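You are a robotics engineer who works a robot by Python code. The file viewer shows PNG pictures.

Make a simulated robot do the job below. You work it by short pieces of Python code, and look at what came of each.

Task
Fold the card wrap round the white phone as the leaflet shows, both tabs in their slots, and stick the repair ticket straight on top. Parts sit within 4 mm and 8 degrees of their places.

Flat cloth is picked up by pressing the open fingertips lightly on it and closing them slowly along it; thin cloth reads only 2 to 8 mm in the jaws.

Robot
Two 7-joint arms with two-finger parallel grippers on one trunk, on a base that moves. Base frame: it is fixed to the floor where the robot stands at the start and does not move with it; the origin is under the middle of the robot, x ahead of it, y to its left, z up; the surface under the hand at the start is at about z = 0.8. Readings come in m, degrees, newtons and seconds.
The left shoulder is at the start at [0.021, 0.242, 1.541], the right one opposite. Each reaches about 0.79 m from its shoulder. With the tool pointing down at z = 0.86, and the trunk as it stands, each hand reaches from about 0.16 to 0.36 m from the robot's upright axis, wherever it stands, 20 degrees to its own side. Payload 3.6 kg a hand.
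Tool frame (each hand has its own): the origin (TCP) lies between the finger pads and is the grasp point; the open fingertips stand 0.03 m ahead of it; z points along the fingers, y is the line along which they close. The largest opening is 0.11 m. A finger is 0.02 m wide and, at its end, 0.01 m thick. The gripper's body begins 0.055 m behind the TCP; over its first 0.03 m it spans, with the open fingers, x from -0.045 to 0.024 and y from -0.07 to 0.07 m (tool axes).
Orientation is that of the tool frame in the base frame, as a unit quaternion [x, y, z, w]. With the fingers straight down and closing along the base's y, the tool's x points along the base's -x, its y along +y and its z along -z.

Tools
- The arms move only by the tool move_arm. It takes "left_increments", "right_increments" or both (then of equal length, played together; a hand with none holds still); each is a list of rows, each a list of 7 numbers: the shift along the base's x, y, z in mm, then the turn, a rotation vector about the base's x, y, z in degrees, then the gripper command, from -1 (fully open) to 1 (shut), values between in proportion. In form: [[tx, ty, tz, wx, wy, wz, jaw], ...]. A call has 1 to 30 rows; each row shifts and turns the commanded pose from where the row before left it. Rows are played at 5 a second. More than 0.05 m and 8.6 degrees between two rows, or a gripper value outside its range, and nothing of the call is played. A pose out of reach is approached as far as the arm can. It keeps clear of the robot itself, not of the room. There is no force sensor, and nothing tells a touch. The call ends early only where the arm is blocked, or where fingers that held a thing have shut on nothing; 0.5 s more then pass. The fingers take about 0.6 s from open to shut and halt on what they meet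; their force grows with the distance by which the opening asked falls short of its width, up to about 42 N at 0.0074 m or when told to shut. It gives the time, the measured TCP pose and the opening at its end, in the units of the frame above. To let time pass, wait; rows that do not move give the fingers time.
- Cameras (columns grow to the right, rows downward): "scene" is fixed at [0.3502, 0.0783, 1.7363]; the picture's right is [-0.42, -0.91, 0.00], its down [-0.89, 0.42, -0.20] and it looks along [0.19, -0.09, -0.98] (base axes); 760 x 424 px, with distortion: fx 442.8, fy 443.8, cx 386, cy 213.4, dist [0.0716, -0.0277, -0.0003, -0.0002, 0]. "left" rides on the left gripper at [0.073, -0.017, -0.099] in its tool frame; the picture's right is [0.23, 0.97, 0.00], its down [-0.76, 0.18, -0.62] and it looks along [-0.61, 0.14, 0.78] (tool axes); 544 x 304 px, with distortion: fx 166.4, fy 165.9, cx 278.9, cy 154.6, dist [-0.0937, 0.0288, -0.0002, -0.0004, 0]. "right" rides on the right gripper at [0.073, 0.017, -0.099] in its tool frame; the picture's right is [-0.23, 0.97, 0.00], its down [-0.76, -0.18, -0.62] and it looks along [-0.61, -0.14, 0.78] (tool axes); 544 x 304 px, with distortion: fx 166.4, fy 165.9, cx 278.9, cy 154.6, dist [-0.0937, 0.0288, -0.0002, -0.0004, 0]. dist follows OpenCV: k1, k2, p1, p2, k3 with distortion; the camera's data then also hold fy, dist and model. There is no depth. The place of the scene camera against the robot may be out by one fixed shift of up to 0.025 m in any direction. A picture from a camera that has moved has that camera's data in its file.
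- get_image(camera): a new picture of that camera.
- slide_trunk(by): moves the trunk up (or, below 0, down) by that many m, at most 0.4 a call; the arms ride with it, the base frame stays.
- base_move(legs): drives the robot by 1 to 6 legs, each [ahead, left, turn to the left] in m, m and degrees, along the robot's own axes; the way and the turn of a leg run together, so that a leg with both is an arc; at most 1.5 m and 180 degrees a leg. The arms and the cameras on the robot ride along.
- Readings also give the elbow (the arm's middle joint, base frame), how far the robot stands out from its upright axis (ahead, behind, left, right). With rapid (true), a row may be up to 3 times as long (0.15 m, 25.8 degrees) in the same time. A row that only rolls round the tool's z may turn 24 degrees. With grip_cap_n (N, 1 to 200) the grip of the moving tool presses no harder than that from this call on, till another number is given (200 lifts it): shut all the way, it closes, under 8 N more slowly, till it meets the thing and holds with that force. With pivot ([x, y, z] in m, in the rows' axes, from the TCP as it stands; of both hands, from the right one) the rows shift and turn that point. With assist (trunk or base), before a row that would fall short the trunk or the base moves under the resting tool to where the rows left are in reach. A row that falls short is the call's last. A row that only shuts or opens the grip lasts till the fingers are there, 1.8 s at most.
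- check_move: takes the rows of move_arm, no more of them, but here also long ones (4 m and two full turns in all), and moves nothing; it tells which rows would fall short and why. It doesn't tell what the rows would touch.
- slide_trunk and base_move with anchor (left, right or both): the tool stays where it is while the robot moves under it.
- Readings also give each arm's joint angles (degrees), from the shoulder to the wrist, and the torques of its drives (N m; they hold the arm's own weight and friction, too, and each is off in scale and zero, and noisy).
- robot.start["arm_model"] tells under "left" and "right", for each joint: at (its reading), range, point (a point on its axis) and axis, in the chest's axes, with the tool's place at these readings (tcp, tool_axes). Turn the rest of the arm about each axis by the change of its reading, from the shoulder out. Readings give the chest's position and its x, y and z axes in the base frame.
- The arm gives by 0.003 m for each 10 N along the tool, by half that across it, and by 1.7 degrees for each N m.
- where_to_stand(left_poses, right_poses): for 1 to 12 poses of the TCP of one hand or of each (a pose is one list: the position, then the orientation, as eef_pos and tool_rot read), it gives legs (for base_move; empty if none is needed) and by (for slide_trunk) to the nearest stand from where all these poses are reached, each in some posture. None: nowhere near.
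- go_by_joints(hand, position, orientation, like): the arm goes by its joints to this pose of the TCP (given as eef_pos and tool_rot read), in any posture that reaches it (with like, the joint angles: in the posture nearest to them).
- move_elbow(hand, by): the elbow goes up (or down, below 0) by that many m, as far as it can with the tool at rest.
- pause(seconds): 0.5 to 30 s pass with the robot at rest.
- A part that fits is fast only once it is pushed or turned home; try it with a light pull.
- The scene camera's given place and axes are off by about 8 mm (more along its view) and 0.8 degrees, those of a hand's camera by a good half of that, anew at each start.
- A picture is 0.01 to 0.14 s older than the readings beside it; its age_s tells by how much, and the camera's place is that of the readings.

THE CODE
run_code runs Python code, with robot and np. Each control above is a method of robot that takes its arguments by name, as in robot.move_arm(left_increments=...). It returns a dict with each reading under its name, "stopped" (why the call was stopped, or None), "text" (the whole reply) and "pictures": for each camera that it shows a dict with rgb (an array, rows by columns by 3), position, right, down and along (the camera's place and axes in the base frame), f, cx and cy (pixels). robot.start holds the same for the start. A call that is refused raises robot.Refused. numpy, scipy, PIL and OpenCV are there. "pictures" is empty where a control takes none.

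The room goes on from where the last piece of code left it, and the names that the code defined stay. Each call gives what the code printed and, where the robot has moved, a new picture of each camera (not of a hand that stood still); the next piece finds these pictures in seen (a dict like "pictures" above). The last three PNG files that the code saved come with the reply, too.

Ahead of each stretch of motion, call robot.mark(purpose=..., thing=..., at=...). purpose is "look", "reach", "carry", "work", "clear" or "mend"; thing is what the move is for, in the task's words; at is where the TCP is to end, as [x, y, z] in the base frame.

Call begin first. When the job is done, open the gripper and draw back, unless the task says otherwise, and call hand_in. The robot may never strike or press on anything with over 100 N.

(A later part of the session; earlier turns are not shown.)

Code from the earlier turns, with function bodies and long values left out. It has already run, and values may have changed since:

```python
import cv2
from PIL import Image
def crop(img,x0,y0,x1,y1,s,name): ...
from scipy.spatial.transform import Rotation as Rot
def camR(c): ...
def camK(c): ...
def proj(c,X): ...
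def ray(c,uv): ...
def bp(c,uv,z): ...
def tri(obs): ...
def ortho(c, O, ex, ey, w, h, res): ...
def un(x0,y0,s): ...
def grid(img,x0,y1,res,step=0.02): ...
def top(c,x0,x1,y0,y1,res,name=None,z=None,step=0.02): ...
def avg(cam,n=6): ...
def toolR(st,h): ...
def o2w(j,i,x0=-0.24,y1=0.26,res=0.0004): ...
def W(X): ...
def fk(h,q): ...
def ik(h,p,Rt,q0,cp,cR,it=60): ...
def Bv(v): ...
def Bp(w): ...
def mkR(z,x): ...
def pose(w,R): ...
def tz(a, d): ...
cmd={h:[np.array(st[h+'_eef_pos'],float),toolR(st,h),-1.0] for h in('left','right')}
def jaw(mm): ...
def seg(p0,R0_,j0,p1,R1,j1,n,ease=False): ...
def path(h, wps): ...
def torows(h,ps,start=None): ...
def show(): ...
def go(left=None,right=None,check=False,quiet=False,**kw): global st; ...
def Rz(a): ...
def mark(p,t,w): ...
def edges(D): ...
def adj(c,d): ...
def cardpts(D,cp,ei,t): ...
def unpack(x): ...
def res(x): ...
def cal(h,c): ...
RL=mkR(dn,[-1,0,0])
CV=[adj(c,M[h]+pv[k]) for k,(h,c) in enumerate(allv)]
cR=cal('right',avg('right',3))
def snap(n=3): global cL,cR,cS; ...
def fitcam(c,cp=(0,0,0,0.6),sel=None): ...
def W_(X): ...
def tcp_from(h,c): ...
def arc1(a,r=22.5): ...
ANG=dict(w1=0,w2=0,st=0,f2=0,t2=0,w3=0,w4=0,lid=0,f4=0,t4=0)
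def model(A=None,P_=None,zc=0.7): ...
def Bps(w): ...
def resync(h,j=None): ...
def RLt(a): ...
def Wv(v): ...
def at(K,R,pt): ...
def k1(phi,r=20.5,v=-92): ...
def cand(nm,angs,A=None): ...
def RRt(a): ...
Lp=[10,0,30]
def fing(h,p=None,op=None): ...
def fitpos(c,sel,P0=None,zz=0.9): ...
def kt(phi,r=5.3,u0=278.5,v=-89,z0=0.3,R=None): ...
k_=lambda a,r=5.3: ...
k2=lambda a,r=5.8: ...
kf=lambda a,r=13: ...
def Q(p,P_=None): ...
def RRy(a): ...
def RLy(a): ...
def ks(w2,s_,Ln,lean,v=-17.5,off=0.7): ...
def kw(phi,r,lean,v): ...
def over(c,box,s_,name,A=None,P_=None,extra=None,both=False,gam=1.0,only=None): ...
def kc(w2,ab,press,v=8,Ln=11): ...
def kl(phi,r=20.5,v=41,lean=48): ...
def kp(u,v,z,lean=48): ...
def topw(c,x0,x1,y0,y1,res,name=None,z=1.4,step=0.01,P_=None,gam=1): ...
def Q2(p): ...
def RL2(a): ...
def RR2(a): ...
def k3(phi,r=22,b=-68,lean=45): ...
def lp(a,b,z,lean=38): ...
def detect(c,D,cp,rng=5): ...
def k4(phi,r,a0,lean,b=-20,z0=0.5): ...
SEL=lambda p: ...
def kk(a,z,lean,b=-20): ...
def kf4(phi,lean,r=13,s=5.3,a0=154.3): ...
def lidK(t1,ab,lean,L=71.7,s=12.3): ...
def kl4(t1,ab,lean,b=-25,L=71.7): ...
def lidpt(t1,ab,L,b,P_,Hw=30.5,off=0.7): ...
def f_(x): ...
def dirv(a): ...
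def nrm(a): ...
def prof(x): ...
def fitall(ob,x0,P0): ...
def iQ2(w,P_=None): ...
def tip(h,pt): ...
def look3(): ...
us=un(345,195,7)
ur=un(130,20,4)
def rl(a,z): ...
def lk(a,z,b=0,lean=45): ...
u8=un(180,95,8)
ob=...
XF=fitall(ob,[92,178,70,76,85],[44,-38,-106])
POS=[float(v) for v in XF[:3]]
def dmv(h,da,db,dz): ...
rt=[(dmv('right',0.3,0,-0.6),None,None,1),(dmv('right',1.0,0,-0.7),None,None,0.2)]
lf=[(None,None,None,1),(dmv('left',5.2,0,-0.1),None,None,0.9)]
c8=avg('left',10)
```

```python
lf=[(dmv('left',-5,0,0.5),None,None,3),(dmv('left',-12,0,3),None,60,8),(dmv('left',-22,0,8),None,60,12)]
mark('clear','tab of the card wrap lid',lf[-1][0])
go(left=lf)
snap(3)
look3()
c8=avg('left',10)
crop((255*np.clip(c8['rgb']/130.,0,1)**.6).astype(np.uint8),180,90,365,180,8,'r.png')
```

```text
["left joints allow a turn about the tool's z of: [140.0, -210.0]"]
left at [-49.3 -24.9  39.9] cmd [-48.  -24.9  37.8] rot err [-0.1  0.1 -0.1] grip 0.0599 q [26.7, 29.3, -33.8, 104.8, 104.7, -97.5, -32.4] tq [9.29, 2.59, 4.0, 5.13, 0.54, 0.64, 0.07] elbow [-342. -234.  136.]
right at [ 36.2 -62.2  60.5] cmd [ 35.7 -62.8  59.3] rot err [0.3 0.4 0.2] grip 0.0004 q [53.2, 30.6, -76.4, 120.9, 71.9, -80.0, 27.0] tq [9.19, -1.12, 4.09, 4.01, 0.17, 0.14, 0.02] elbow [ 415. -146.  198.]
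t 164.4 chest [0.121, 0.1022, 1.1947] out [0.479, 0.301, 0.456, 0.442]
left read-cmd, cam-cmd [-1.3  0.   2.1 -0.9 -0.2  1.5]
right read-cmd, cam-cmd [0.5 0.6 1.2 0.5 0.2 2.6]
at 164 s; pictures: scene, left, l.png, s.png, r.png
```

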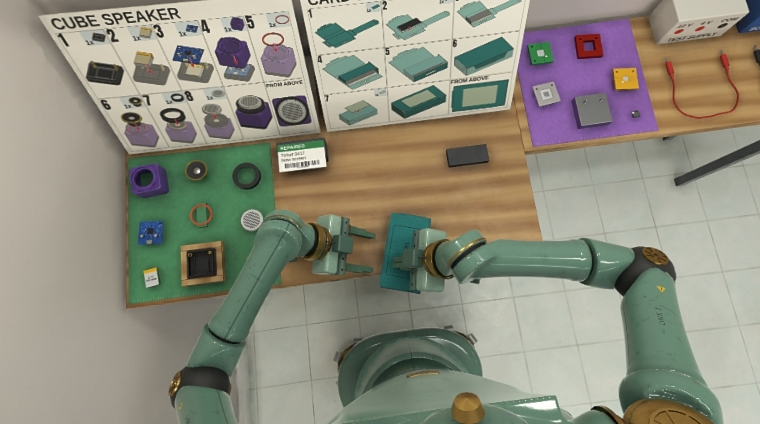

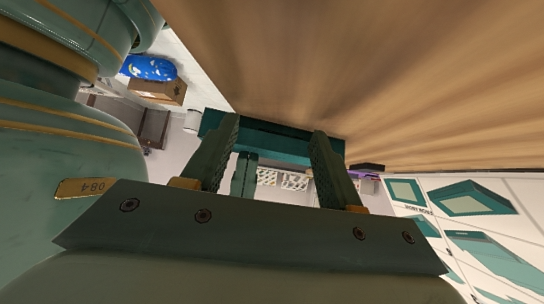

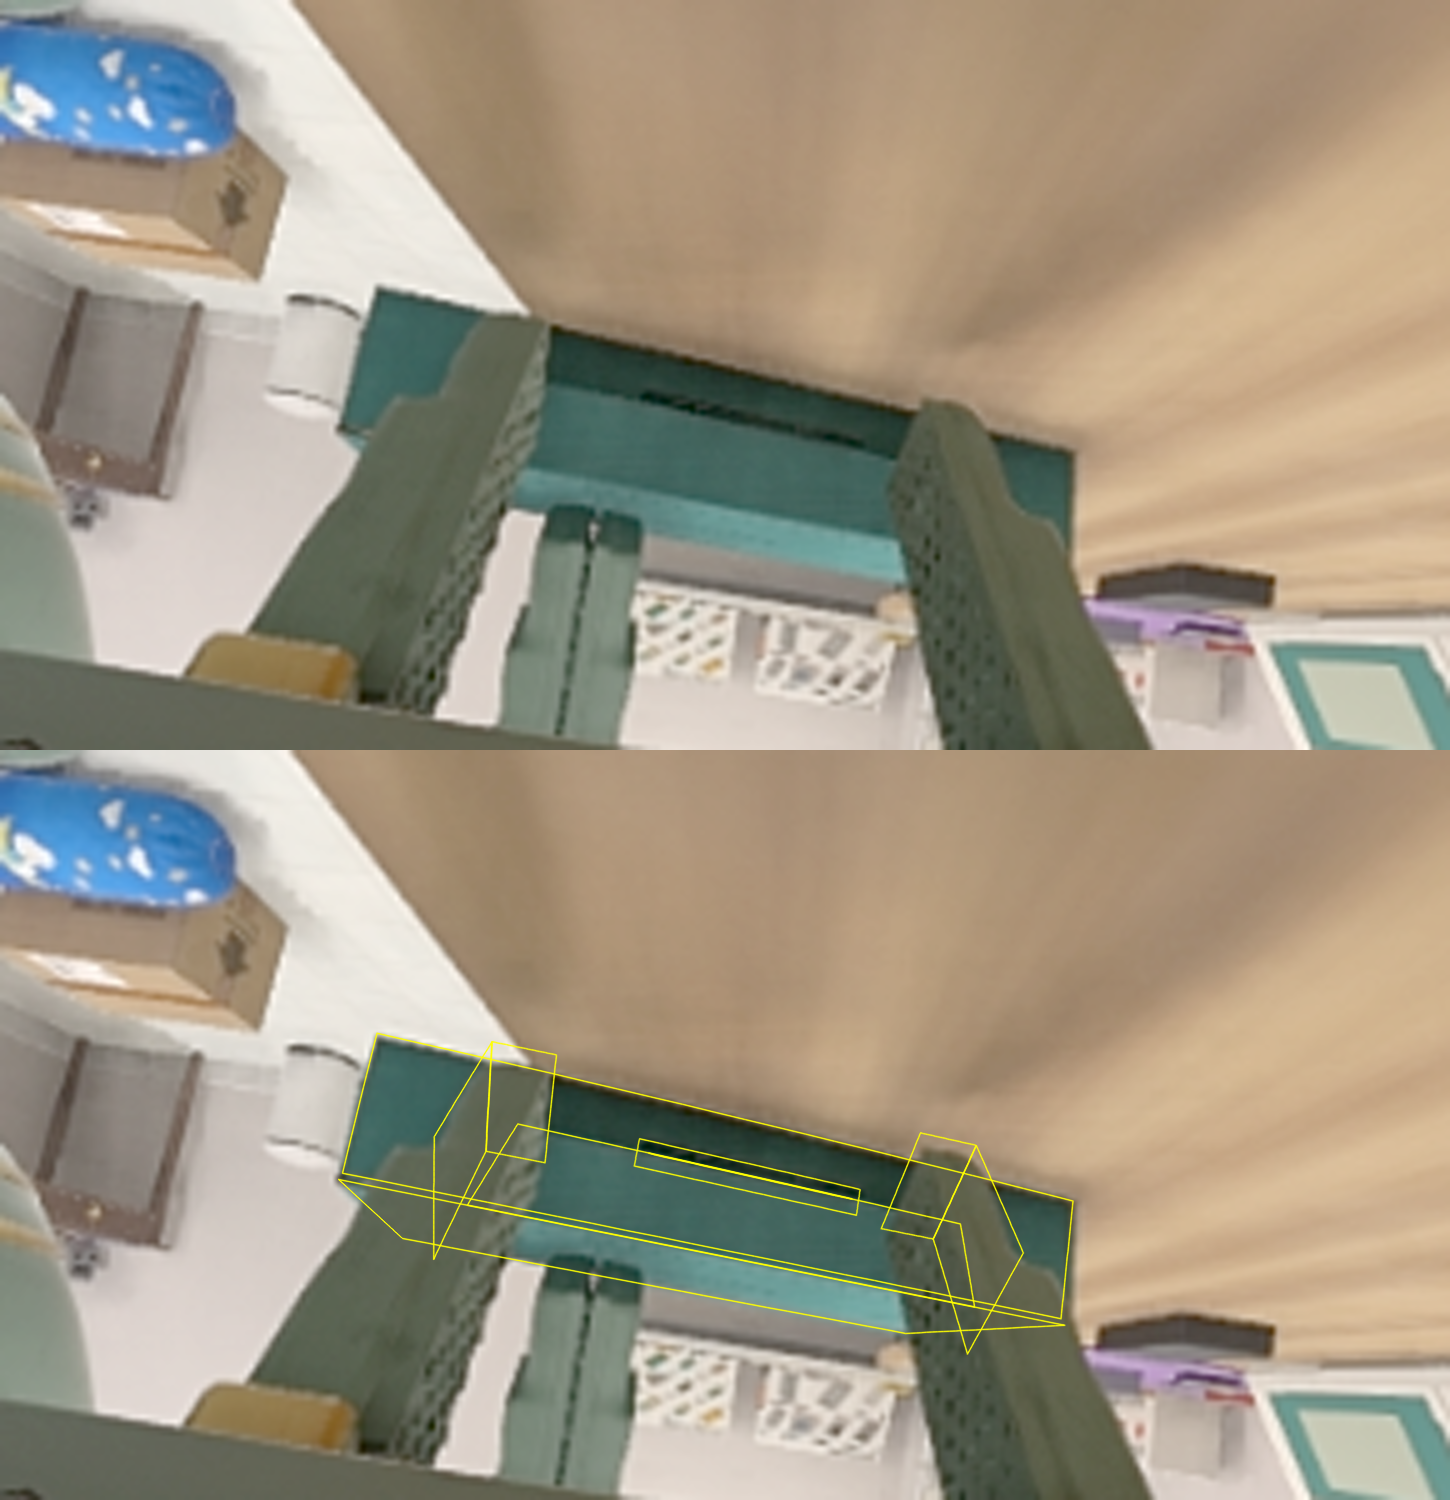

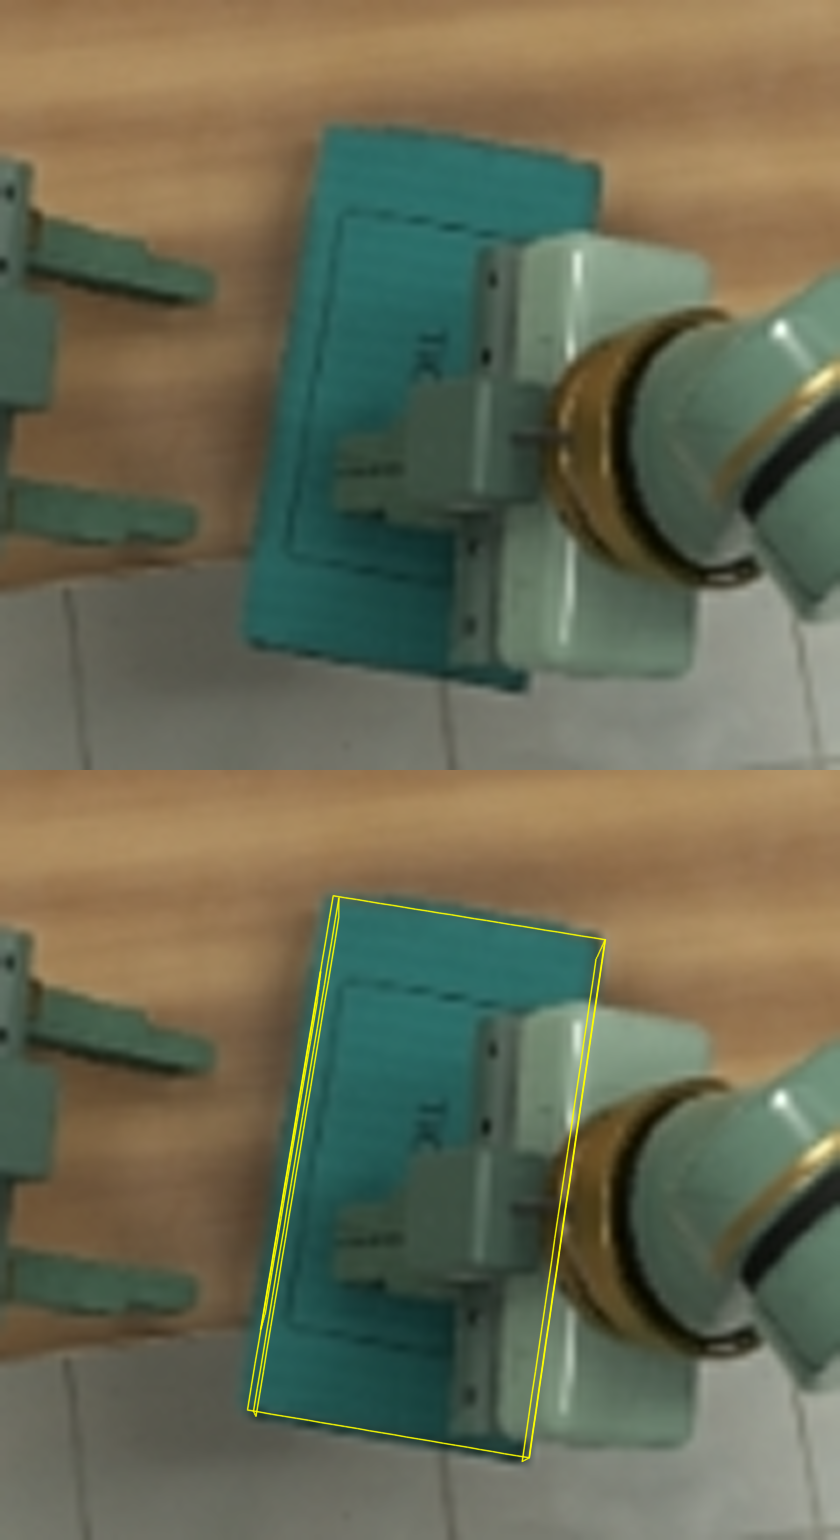

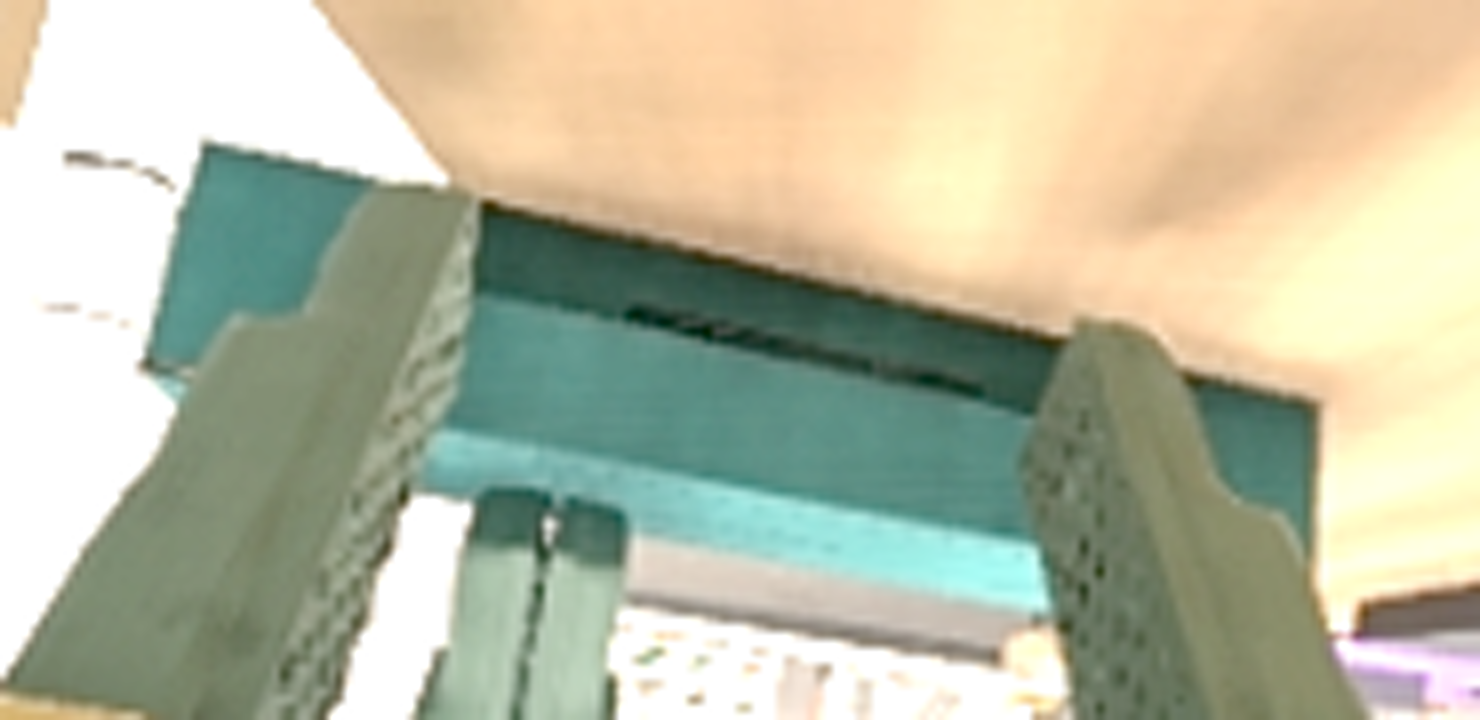

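```python
rt=[(dmv('right',0,0,6),None,None,1.5)]
mark('clear','lid of the card wrap',rt[-1][0])
go(right=rt)
snap(3)
look3()
over(cR,(110,20,370,190),4,'r.png',both=True,gam=.7,only=['w4','lid'])
c8=avg('left',10)
crop((255*np.clip(c8['rgb']/130.,0,1)**.6).astype(np.uint8),180,90,365,180,8,'l.png')
```

```text
["right joints allow a turn about the tool's z of: [150.0, -270.0]"]
left at [-49.4 -24.4  39.5] cmd [-48.  -24.9  37.8] rot err [-0.1 -0.1 -0. ] grip 0.0599 q [26.7, 29.2, -33.8, 104.7, 104.7, -97.5, -32.5] tq [9.49, 2.89, 4.07, 5.18, 0.51, 0.64, 0.06] elbow [-342. -234.  136.]
right at [ 36.7 -63.1  66.6] cmd [ 35.7 -62.8  65.3] rot err [0.2 0.4 0.3] grip 0.0004 q [53.8, 30.6, -76.3, 121.3, 72.6, -80.6, 27.7] tq [11.17, -1.01, 5.98, 5.33, 0.11, 0.44, 0.01] elbow [ 413. -145.  198.]
t 165.6 chest [0.1214, 0.1023, 1.1946] out [0.48, 0.301, 0.456, 0.442]
left read-cmd, cam-cmd [-1.4  0.5  1.7 -1.   0.4  1.5]
right read-cmd, cam-cmd [ 1.  -0.3  1.3  1.  -0.6  0.5]
at 166 s; pictures: scene, right, s.png, r.png, l.png
```

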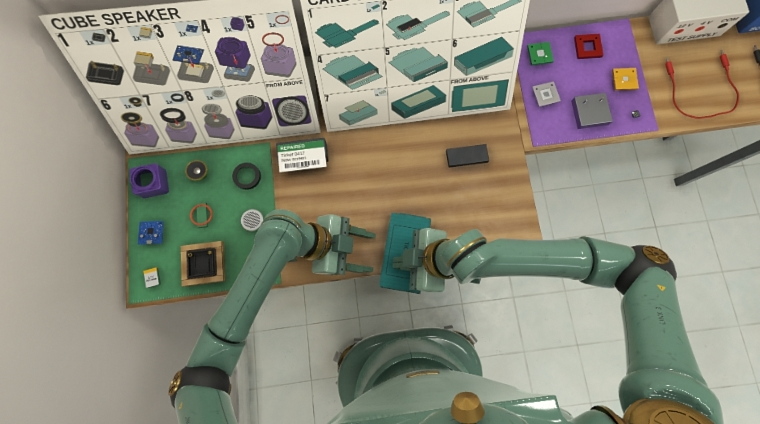

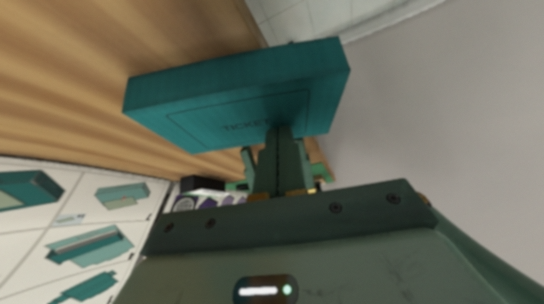

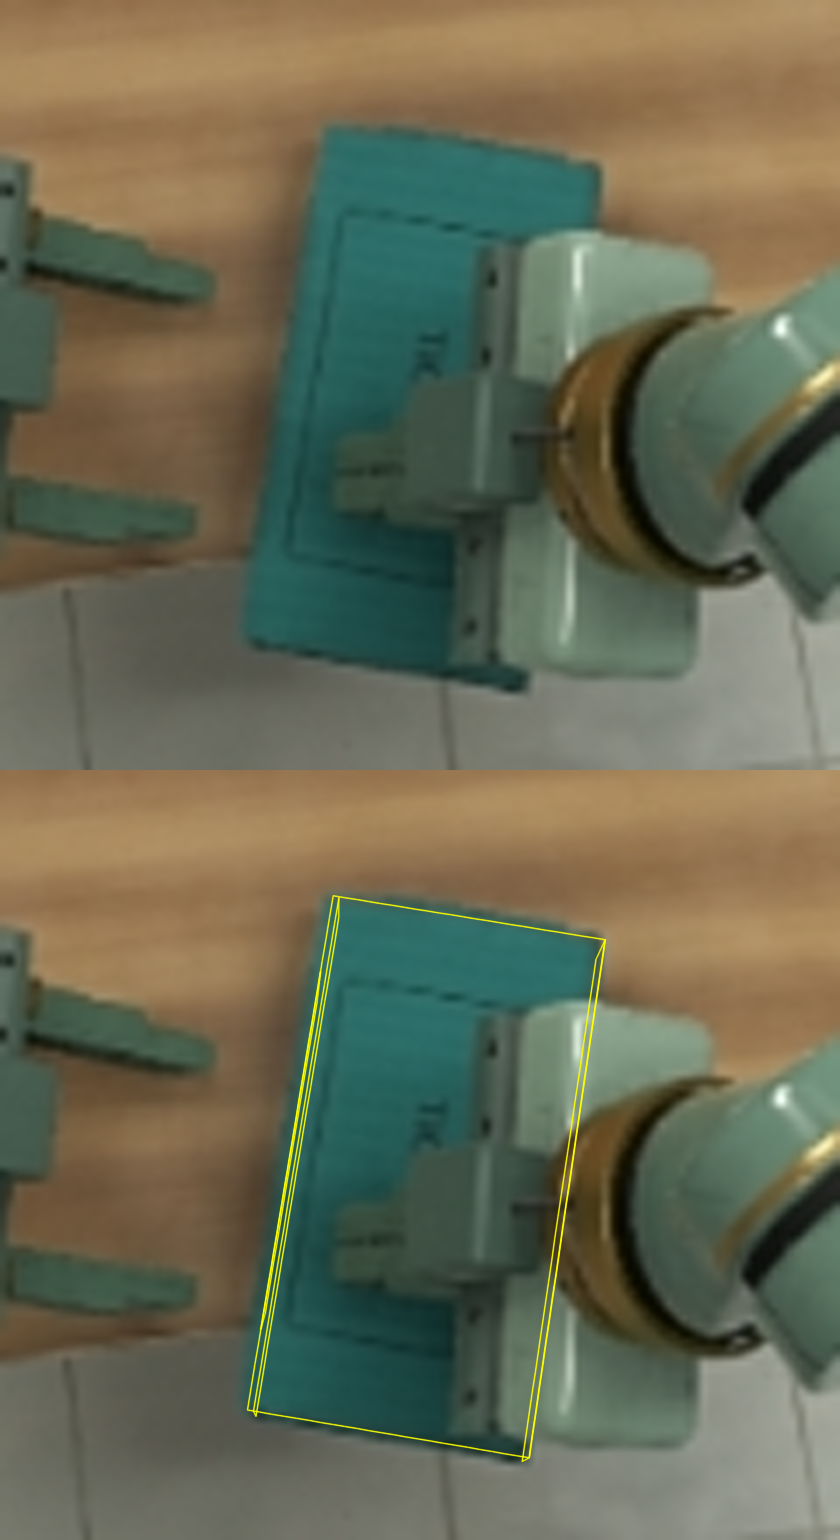

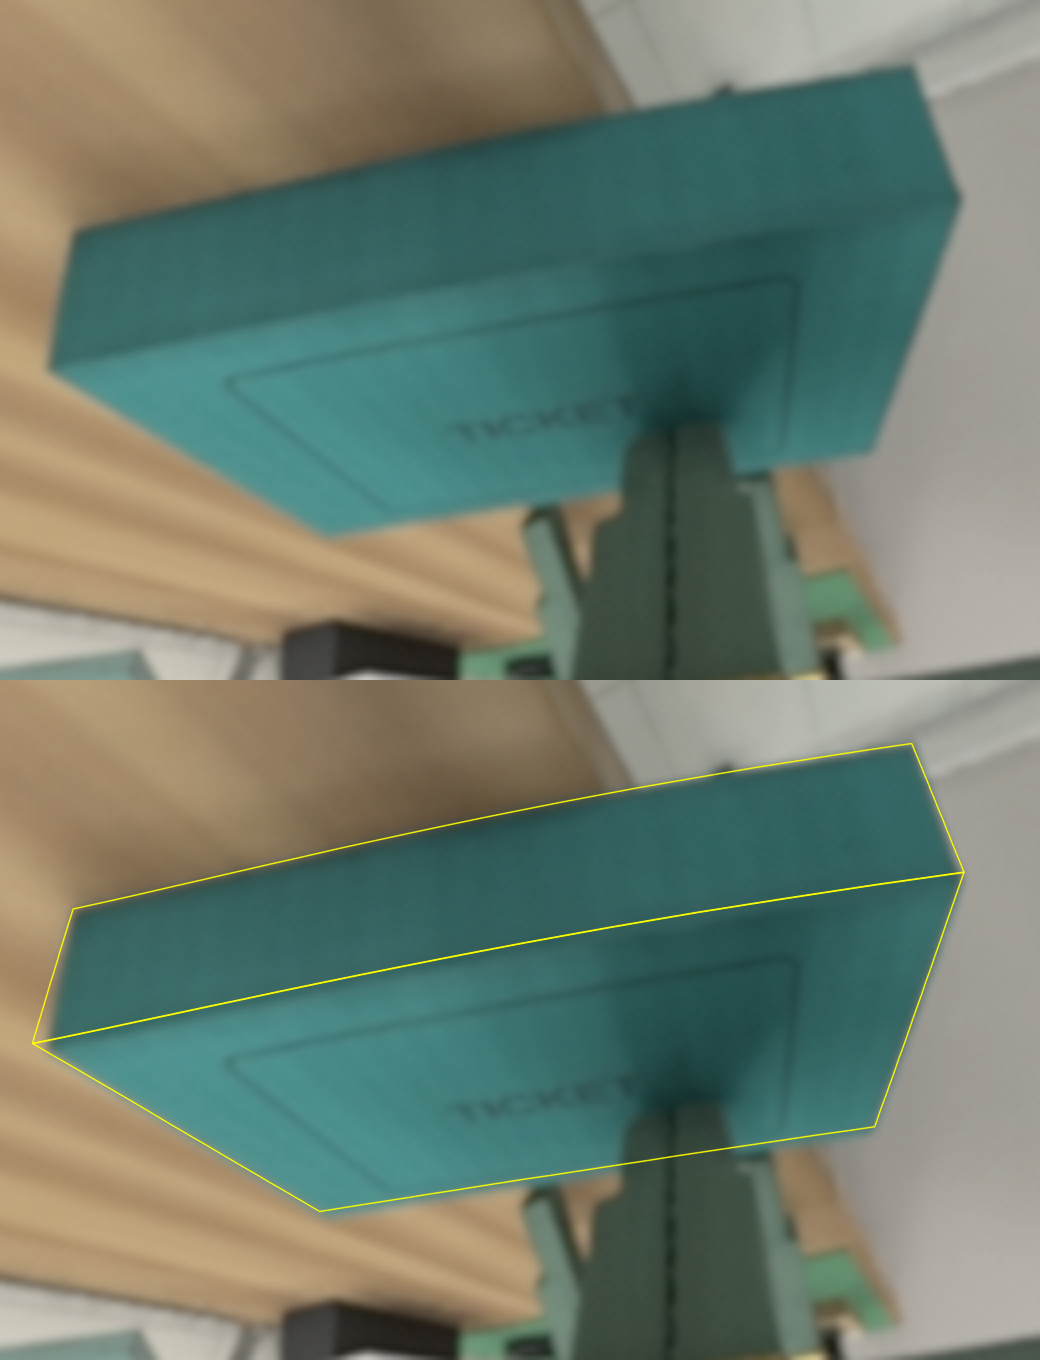

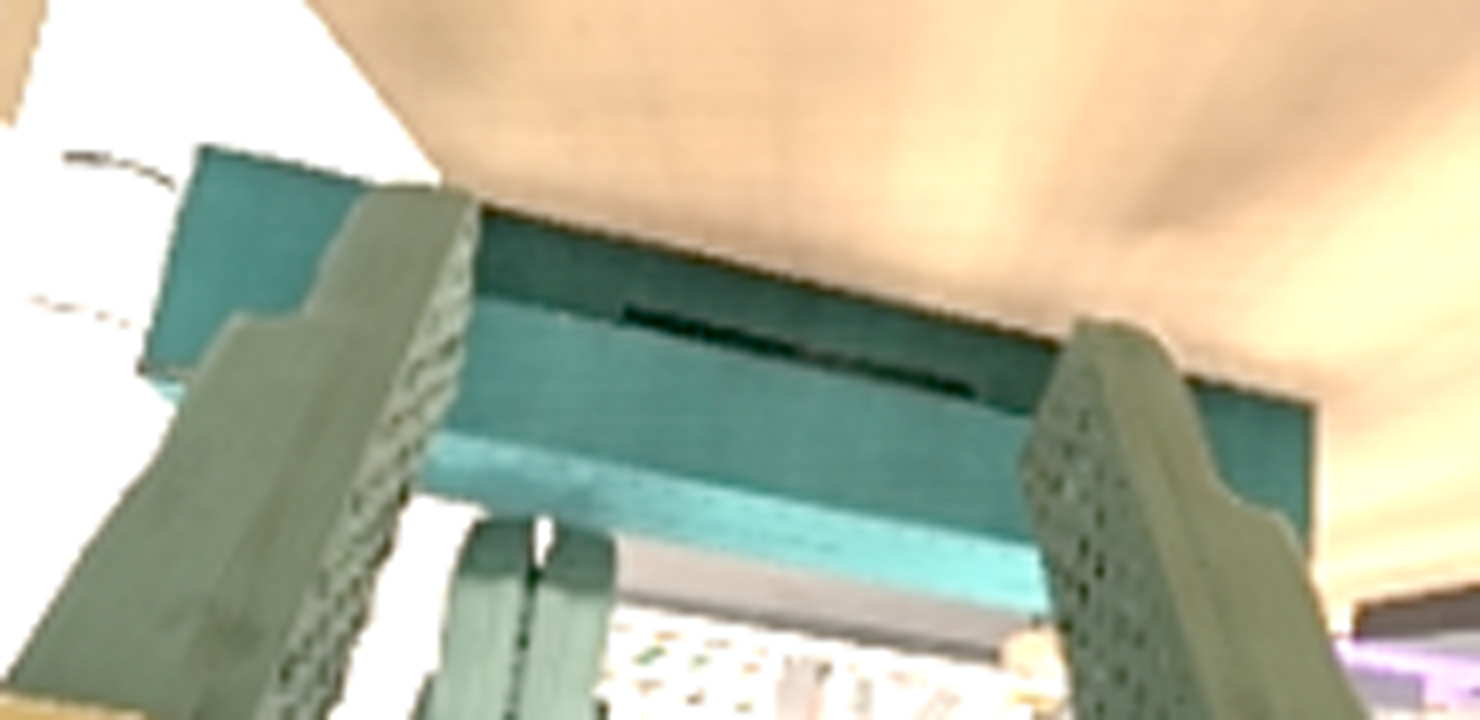

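```python
cS=cal('scene',avg('scene',10));cS_t=cS
crop(cS['rgb'],262,125,342,185,14,'s.png')
ims=[]
for i,c in enumerate(CV):
    uv=proj(c,Bp([-150,195,25]))[0];print(i,np.round(W(c['position'])),np.round(uv),c['rgb'].shape)
for i in(1,3,5):
    c=CV[i];uv=proj(c,Bp([-150,195,25]))[0].astype(int);x0=int(np.clip(uv[0]-50,0,444));y0=int(np.clip(uv[1]-35,0,234));print(i,x0,y0)
    ims.append(cv2.resize((255*(c['rgb'][y0:y0+70,x0:x0+100]/255.)**.7).astype(np.uint8),None,fx=8,fy=8,interpolation=cv2.INTER_CUBIC))
Image.fromarray(np.vstack(ims)).save('l.png')
cR=cal('right',avg('right',10));cR_t=cR
crop((255*(cR['rgb']/255.)**.6).astype(np.uint8),160,160,250,220,12,'r.png')
```

```text
0 [ -12. -147.  947.] [302. 158.] (424, 760, 3)
1 [ -37. -183.  372.] [248. 181.] (304, 544, 3)
2 [ 259. -131.  310.] [415. 190.] (304, 544, 3)
3 [-81. -98. 372.] [280. 161.] (304, 544, 3)
4 [ 218. -139.  310.] [459. 159.] (304, 544, 3)
5 [-172.  -16.  219.] [440.  99.] (304, 544, 3)
6 [312. 133. 230.] [283. 240.] (304, 544, 3)
1 198 146
3 229 126
5 389 63
at 166 s; pictures: s.png, l.png, r.png
```

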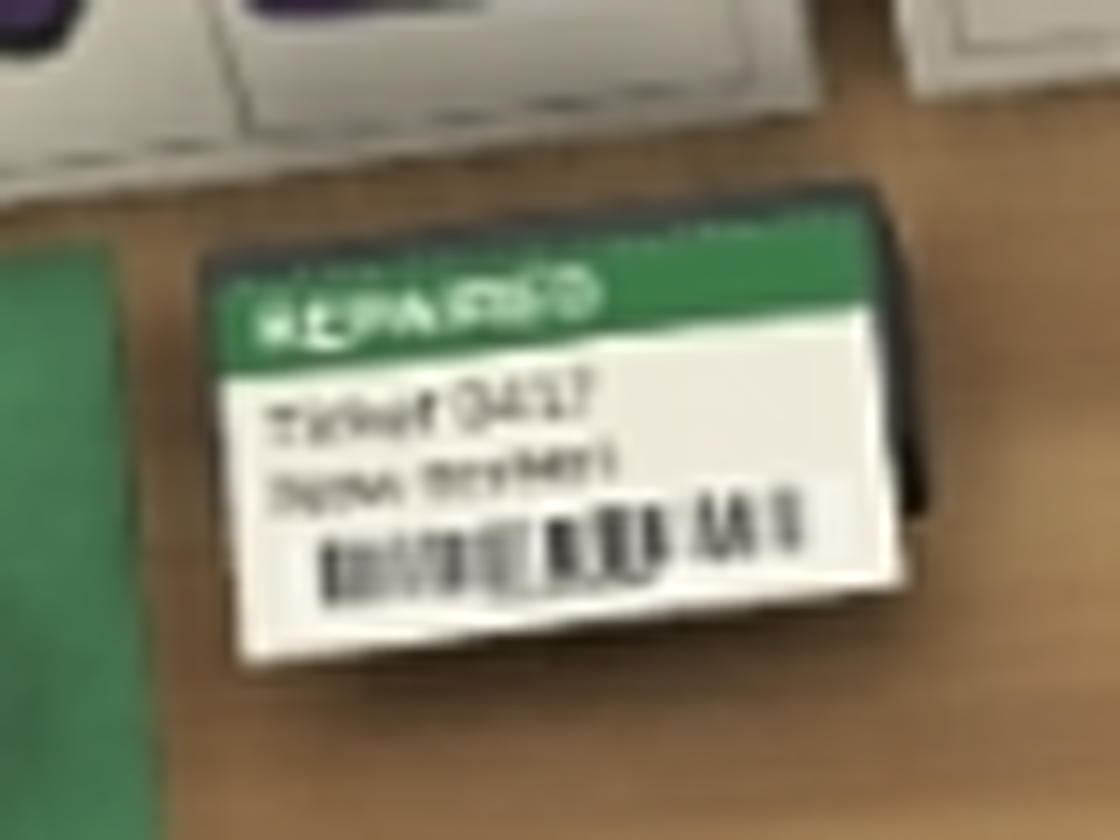

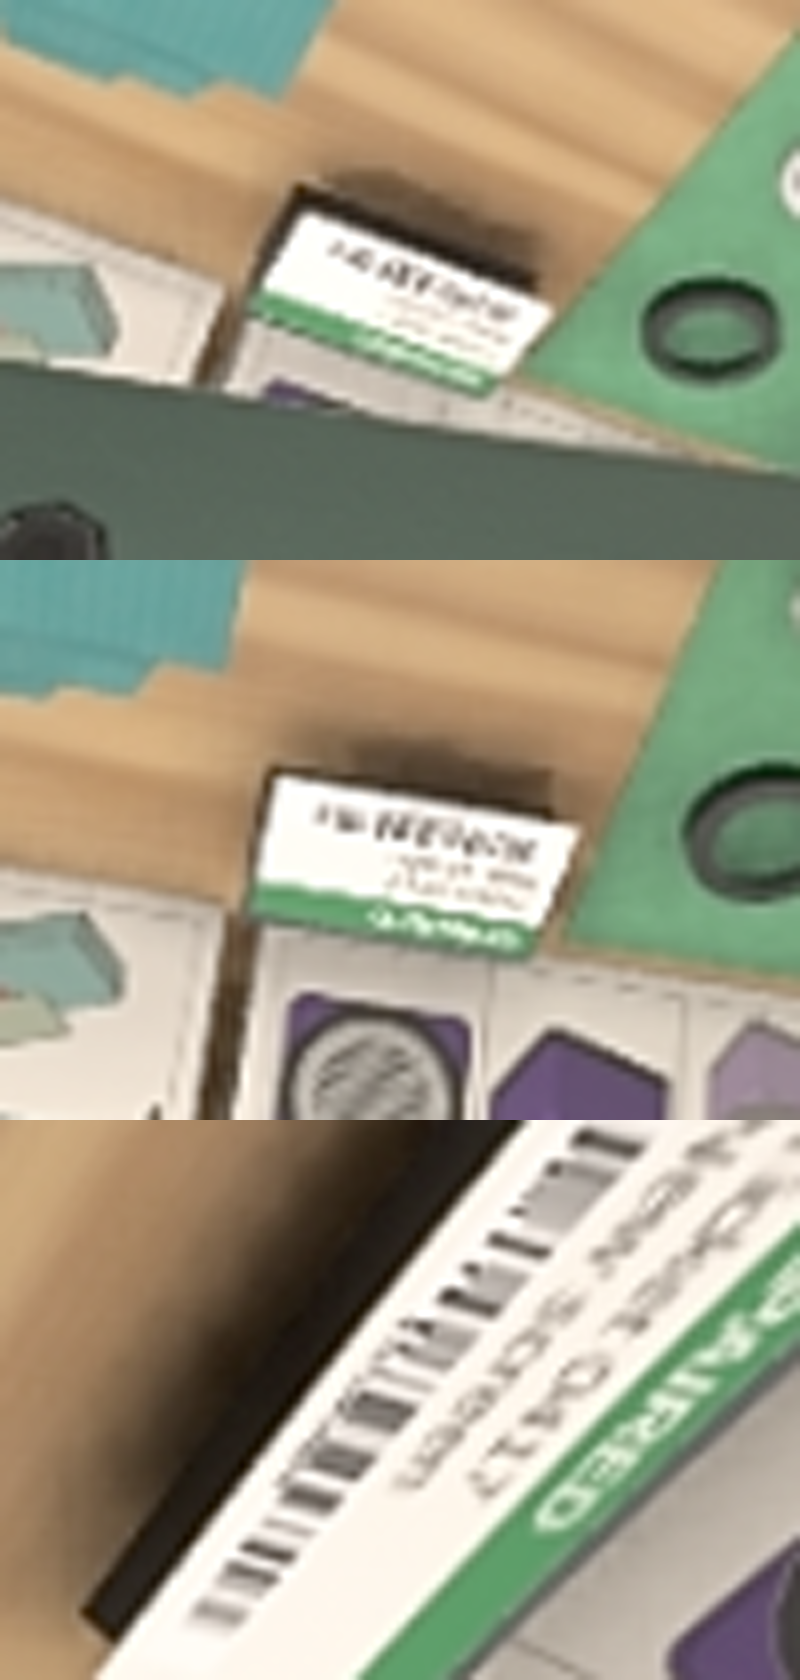

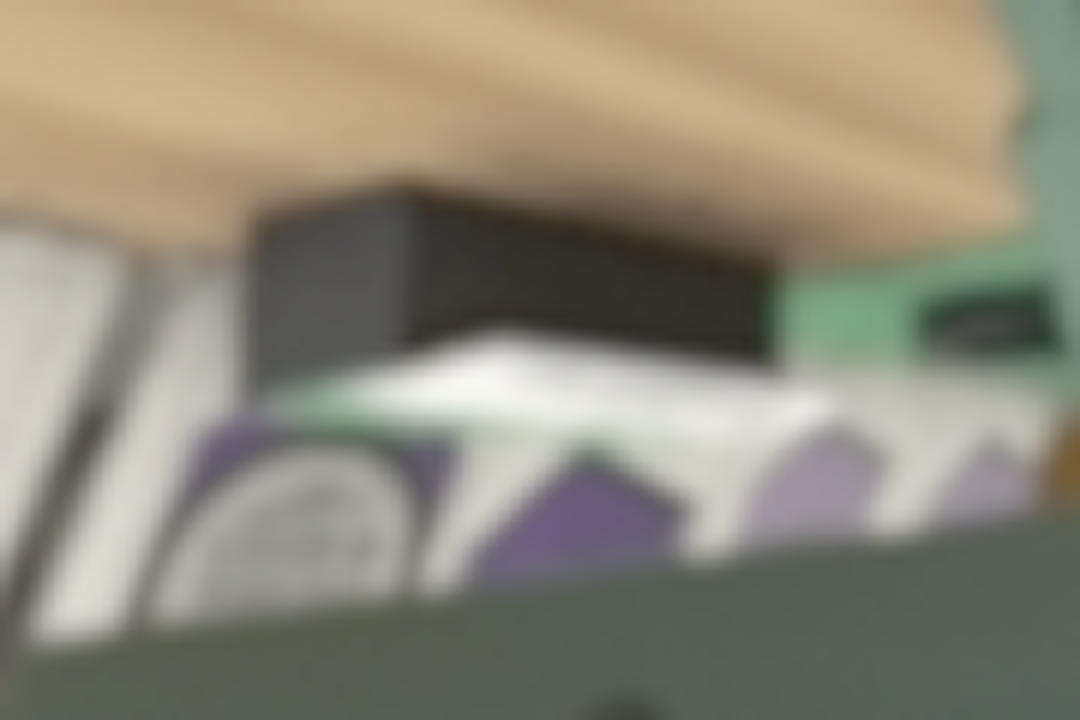

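```python
us=un(262,125,14);u1=un(198,146,8);u3=lambda u,v:un(229,126,8)(u,v-560);u5=lambda u,v:un(389,63,8)(u,v-1120);ur=un(160,160,12)
T_={'nearR':[(cS,us(908,586)),(CV[1],u1(305,208)),(CV[3],u3(275,772)),(cR,ur(503,328))],
'nearL':[(cS,us(243,664)),(CV[1],u1(554,305)),(CV[3],u3(582,827)),(cR,ur(850,398))],
'farR':[(cS,us(862,205)),(CV[1],u1(247,314)),(CV[3],u3(249,915))],
'farL':[(cS,us(213,286)),(CV[1],u1(486,398)),(CV[3],u3(530,960))],
'blk nearR bot':[(cS,us(930,515)),(CV[1],u1(297,184)),(CV[5],u5(82,1611)),(cR,ur(405,181))],
'blk nearL bot':[(CV[1],u1(539,276)),(cR,ur(780,268))]}
for k,o in T_.items():
    X,e=tri(o);print(k,np.round(W(X),1),e)
print(W(bp(cR,ur(248,218),0.8)[0]))
crop(CV[5]['rgb'],384,20,514,180,7,'l.png')
Image.fromarray(CV[6]['rgb']).resize((1632,912),Image.BICUBIC).save('r.png')
```

```text
nearR [-99.  164.7  35.5] [array([0.1, 0.1]), array([ 0., -0.]), array([0.2, 0. ]), array([-0.2,  0.1])]
nearL [-199.7  166.1   36. ] [array([ 0.4, -0.5]), array([-0. ,  0.4]), array([-0.6,  0.4]), array([ 1.4, -0.7])]
farR [-99.6 225.6  39.3] [array([-0.,  0.]), array([-0., -0.]), array([-0., -0.])]
farL [-199.9  224.6   39.8] [array([-0.2,  0. ]), array([-0.1,  0.1]), array([-0.1, -0.1])]
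blk nearR bot [-97.8 187.2   4.1] [array([-0.1, -0. ]), array([0. , 0.2]), array([0.1, 1. ]), array([ 0.5, -0.6])]
blk nearL bot [-200.2  187.3    4.5] [array([-0.5,  0.5]), array([ 0.8, -0.5])]
[-107.5626  243.9111    0.    ]
at 166 s; pictures: l.png, r.png
```

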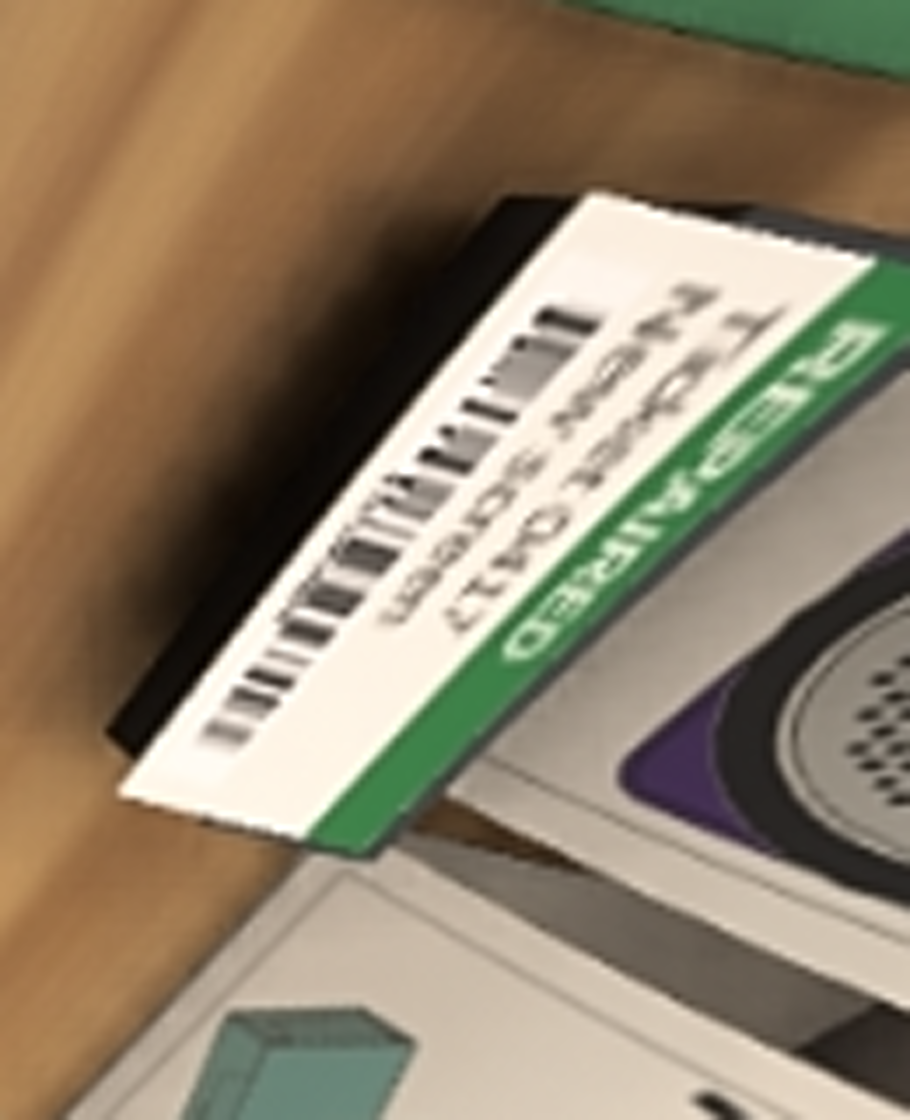

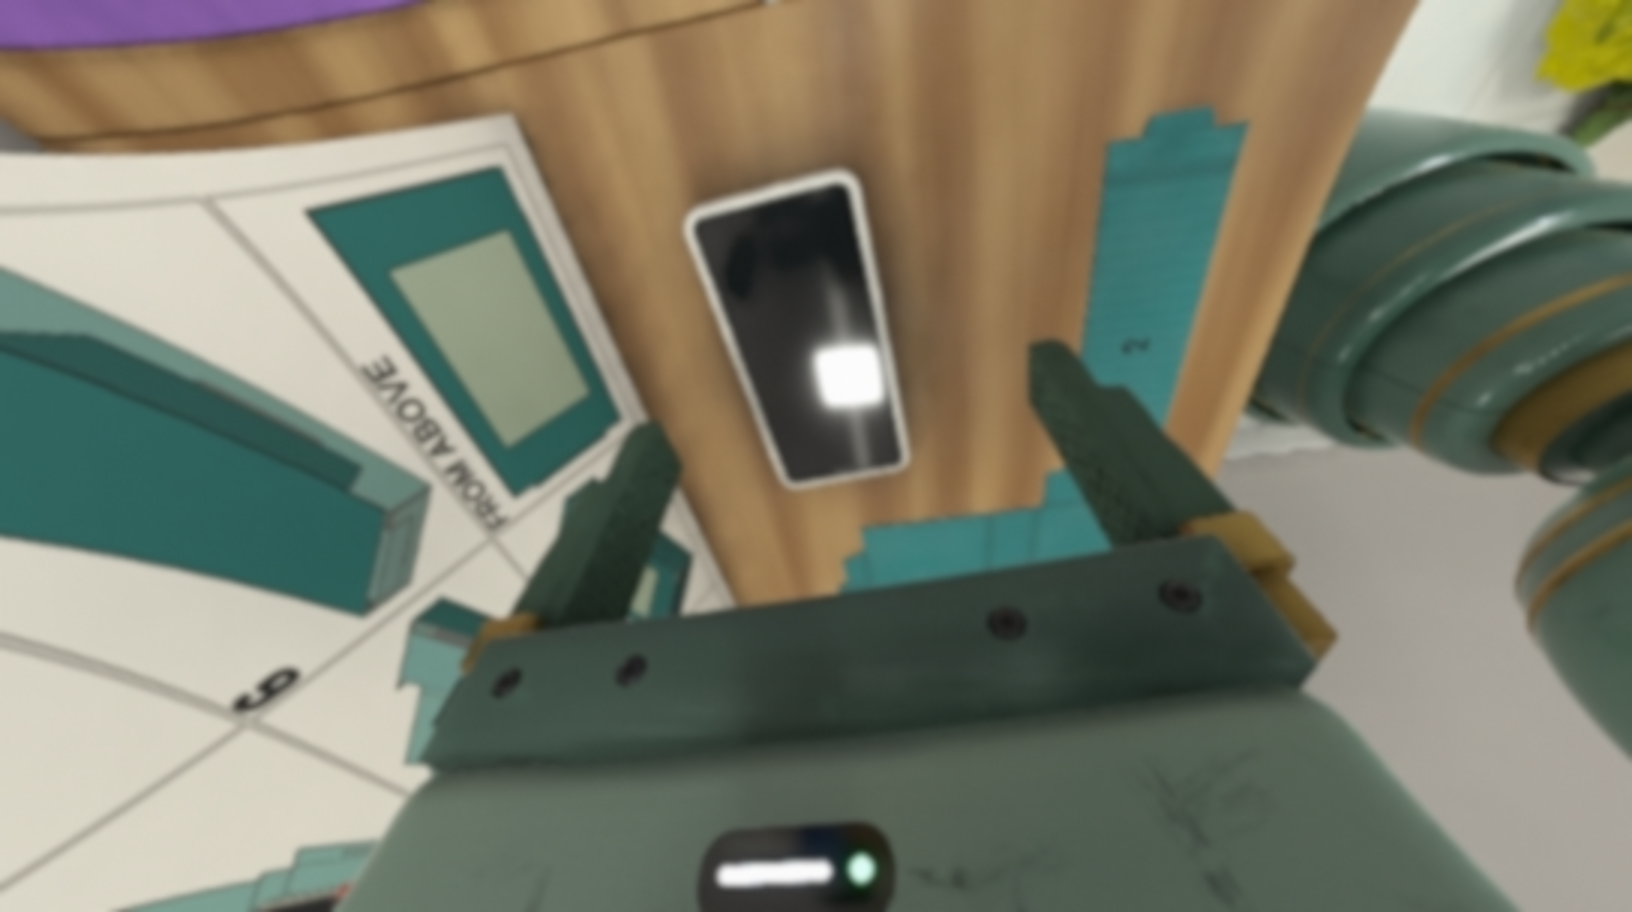

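```python
RT=Rz(90)@RL
def blend(h,pts,R1,n,op=None,ease=True):
    # smooth path through pts (quadratic/cubic Bezier control points), turning on the way
    P_=np.array([W(cmd[h][0])]+[np.array(p,float) for p in pts]);R0_=cmd[h][1];rv=Rot.from_matrix(R1@R0_.T).as_rotvec();out=[]
    for i in range(1,n+1):
        t=i/n;te=0.5*t+0.5*(3*t*t-2*t**3) if ease else t;q=P_.copy()
        while len(q)>1:q=q[:-1]*(1-te)+q[1:]*te
        out.append((q[0],Rot.from_rotvec(rv*t).as_matrix()@R0_,op(t) if callable(op) else op,49,8.5))
    return out
lf=blend('left',[[-75,-20,95],[-140,90,135],[-149.6,173,98]],RT,14,110)
g=Q2([-2.2,0,0])
rt=blend('right',[[38,-57,92],g+[0,0,92],g+[0,0,68]],RRy(0),14,lambda t:110 if t>.5 else None)
go(left=lf,right=rt,check=True)
for h,w_ in(('left',lf),('right',rt)):
    print(h,[round(min((p+Wv(R@np.array([sx*10,sy*65,30.])))[2] for sx in(1,-1) for sy in(1,-1))) for p,R,*_ in w_])
```

```text
14 every row is in reach
left [13, 19, 27, 35, 44, 53, 60, 66, 70, 71, 71, 70, 69, 68]
right [36, 38, 40, 42, 44, 46, 47, 46, 45, 44, 42, 40, 39, 38]
at 166 s; pictures: scene
```

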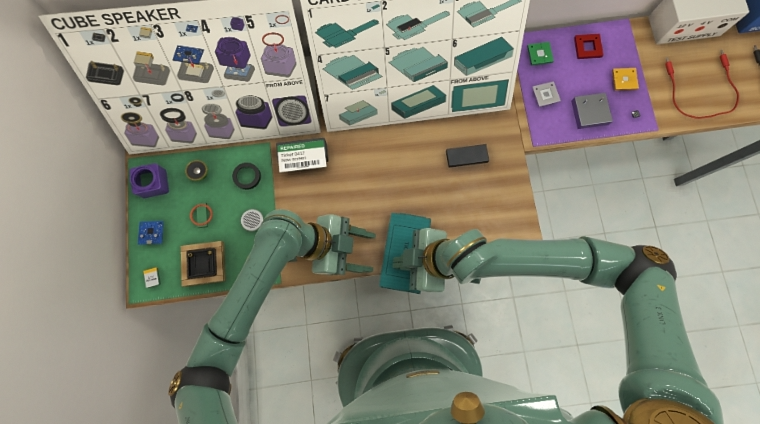

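```python
rt2=rt+[(g+[0,0,54],None,None,8),(g+[0,0,44],None,None,6)]
mark('reach','card wrap',rt2[-1][0])
go(left=lf,right=rt2)
snap(4)
crop(cL['rgb'],130,20,430,200,5,'l.png')
over(cR,(110,0,430,200),4,'r.png',gam=.7,only=['w4','lid'])
crop(cS['rgb'],220,90,520,310,5,'s.png')
```

```text
["left joints allow a turn about the tool's z of: [250.0, -90.0]", "right joints allow a turn about the tool's z of: [30.0, -310.0]"]
left at [-149.4  174.1   99.1] cmd [-149.6  173.    98. ] rot err [-0.1 -0.1 -0.2] grip 0.1101 q [68.9, 21.0, -54.2, 66.4, 97.8, -122.7, 76.7] tq [16.88, 1.69, 4.98, 3.97, -0.05, 0.17, 0.06] elbow [-294.  -77.  262.]
right at [ 44.5 -38.9  44.3] cmd [ 44.1 -38.2  44. ] rot err [-0.   0.1  0.3] grip 0.1102 q [65.4, 14.3, -83.7, 102.6, 97.1, -115.6, 139.9] tq [13.33, -3.22, 6.83, 4.7, 0.05, 0.14, 0.01] elbow [329. -89. 229.]
t 169.5 chest [0.1215, 0.1023, 1.195] out [0.645, 0.301, 0.41, 0.344]
left read-cmd, cam-cmd [ 0.2  1.1  1.1 -0.1 -0.  -0.4]
right read-cmd, cam-cmd [ 0.4 -0.6  0.3  0.2 -0.9  0.5]
at 170 s; pictures: scene, right, left, l.png, r.png, s.png
```

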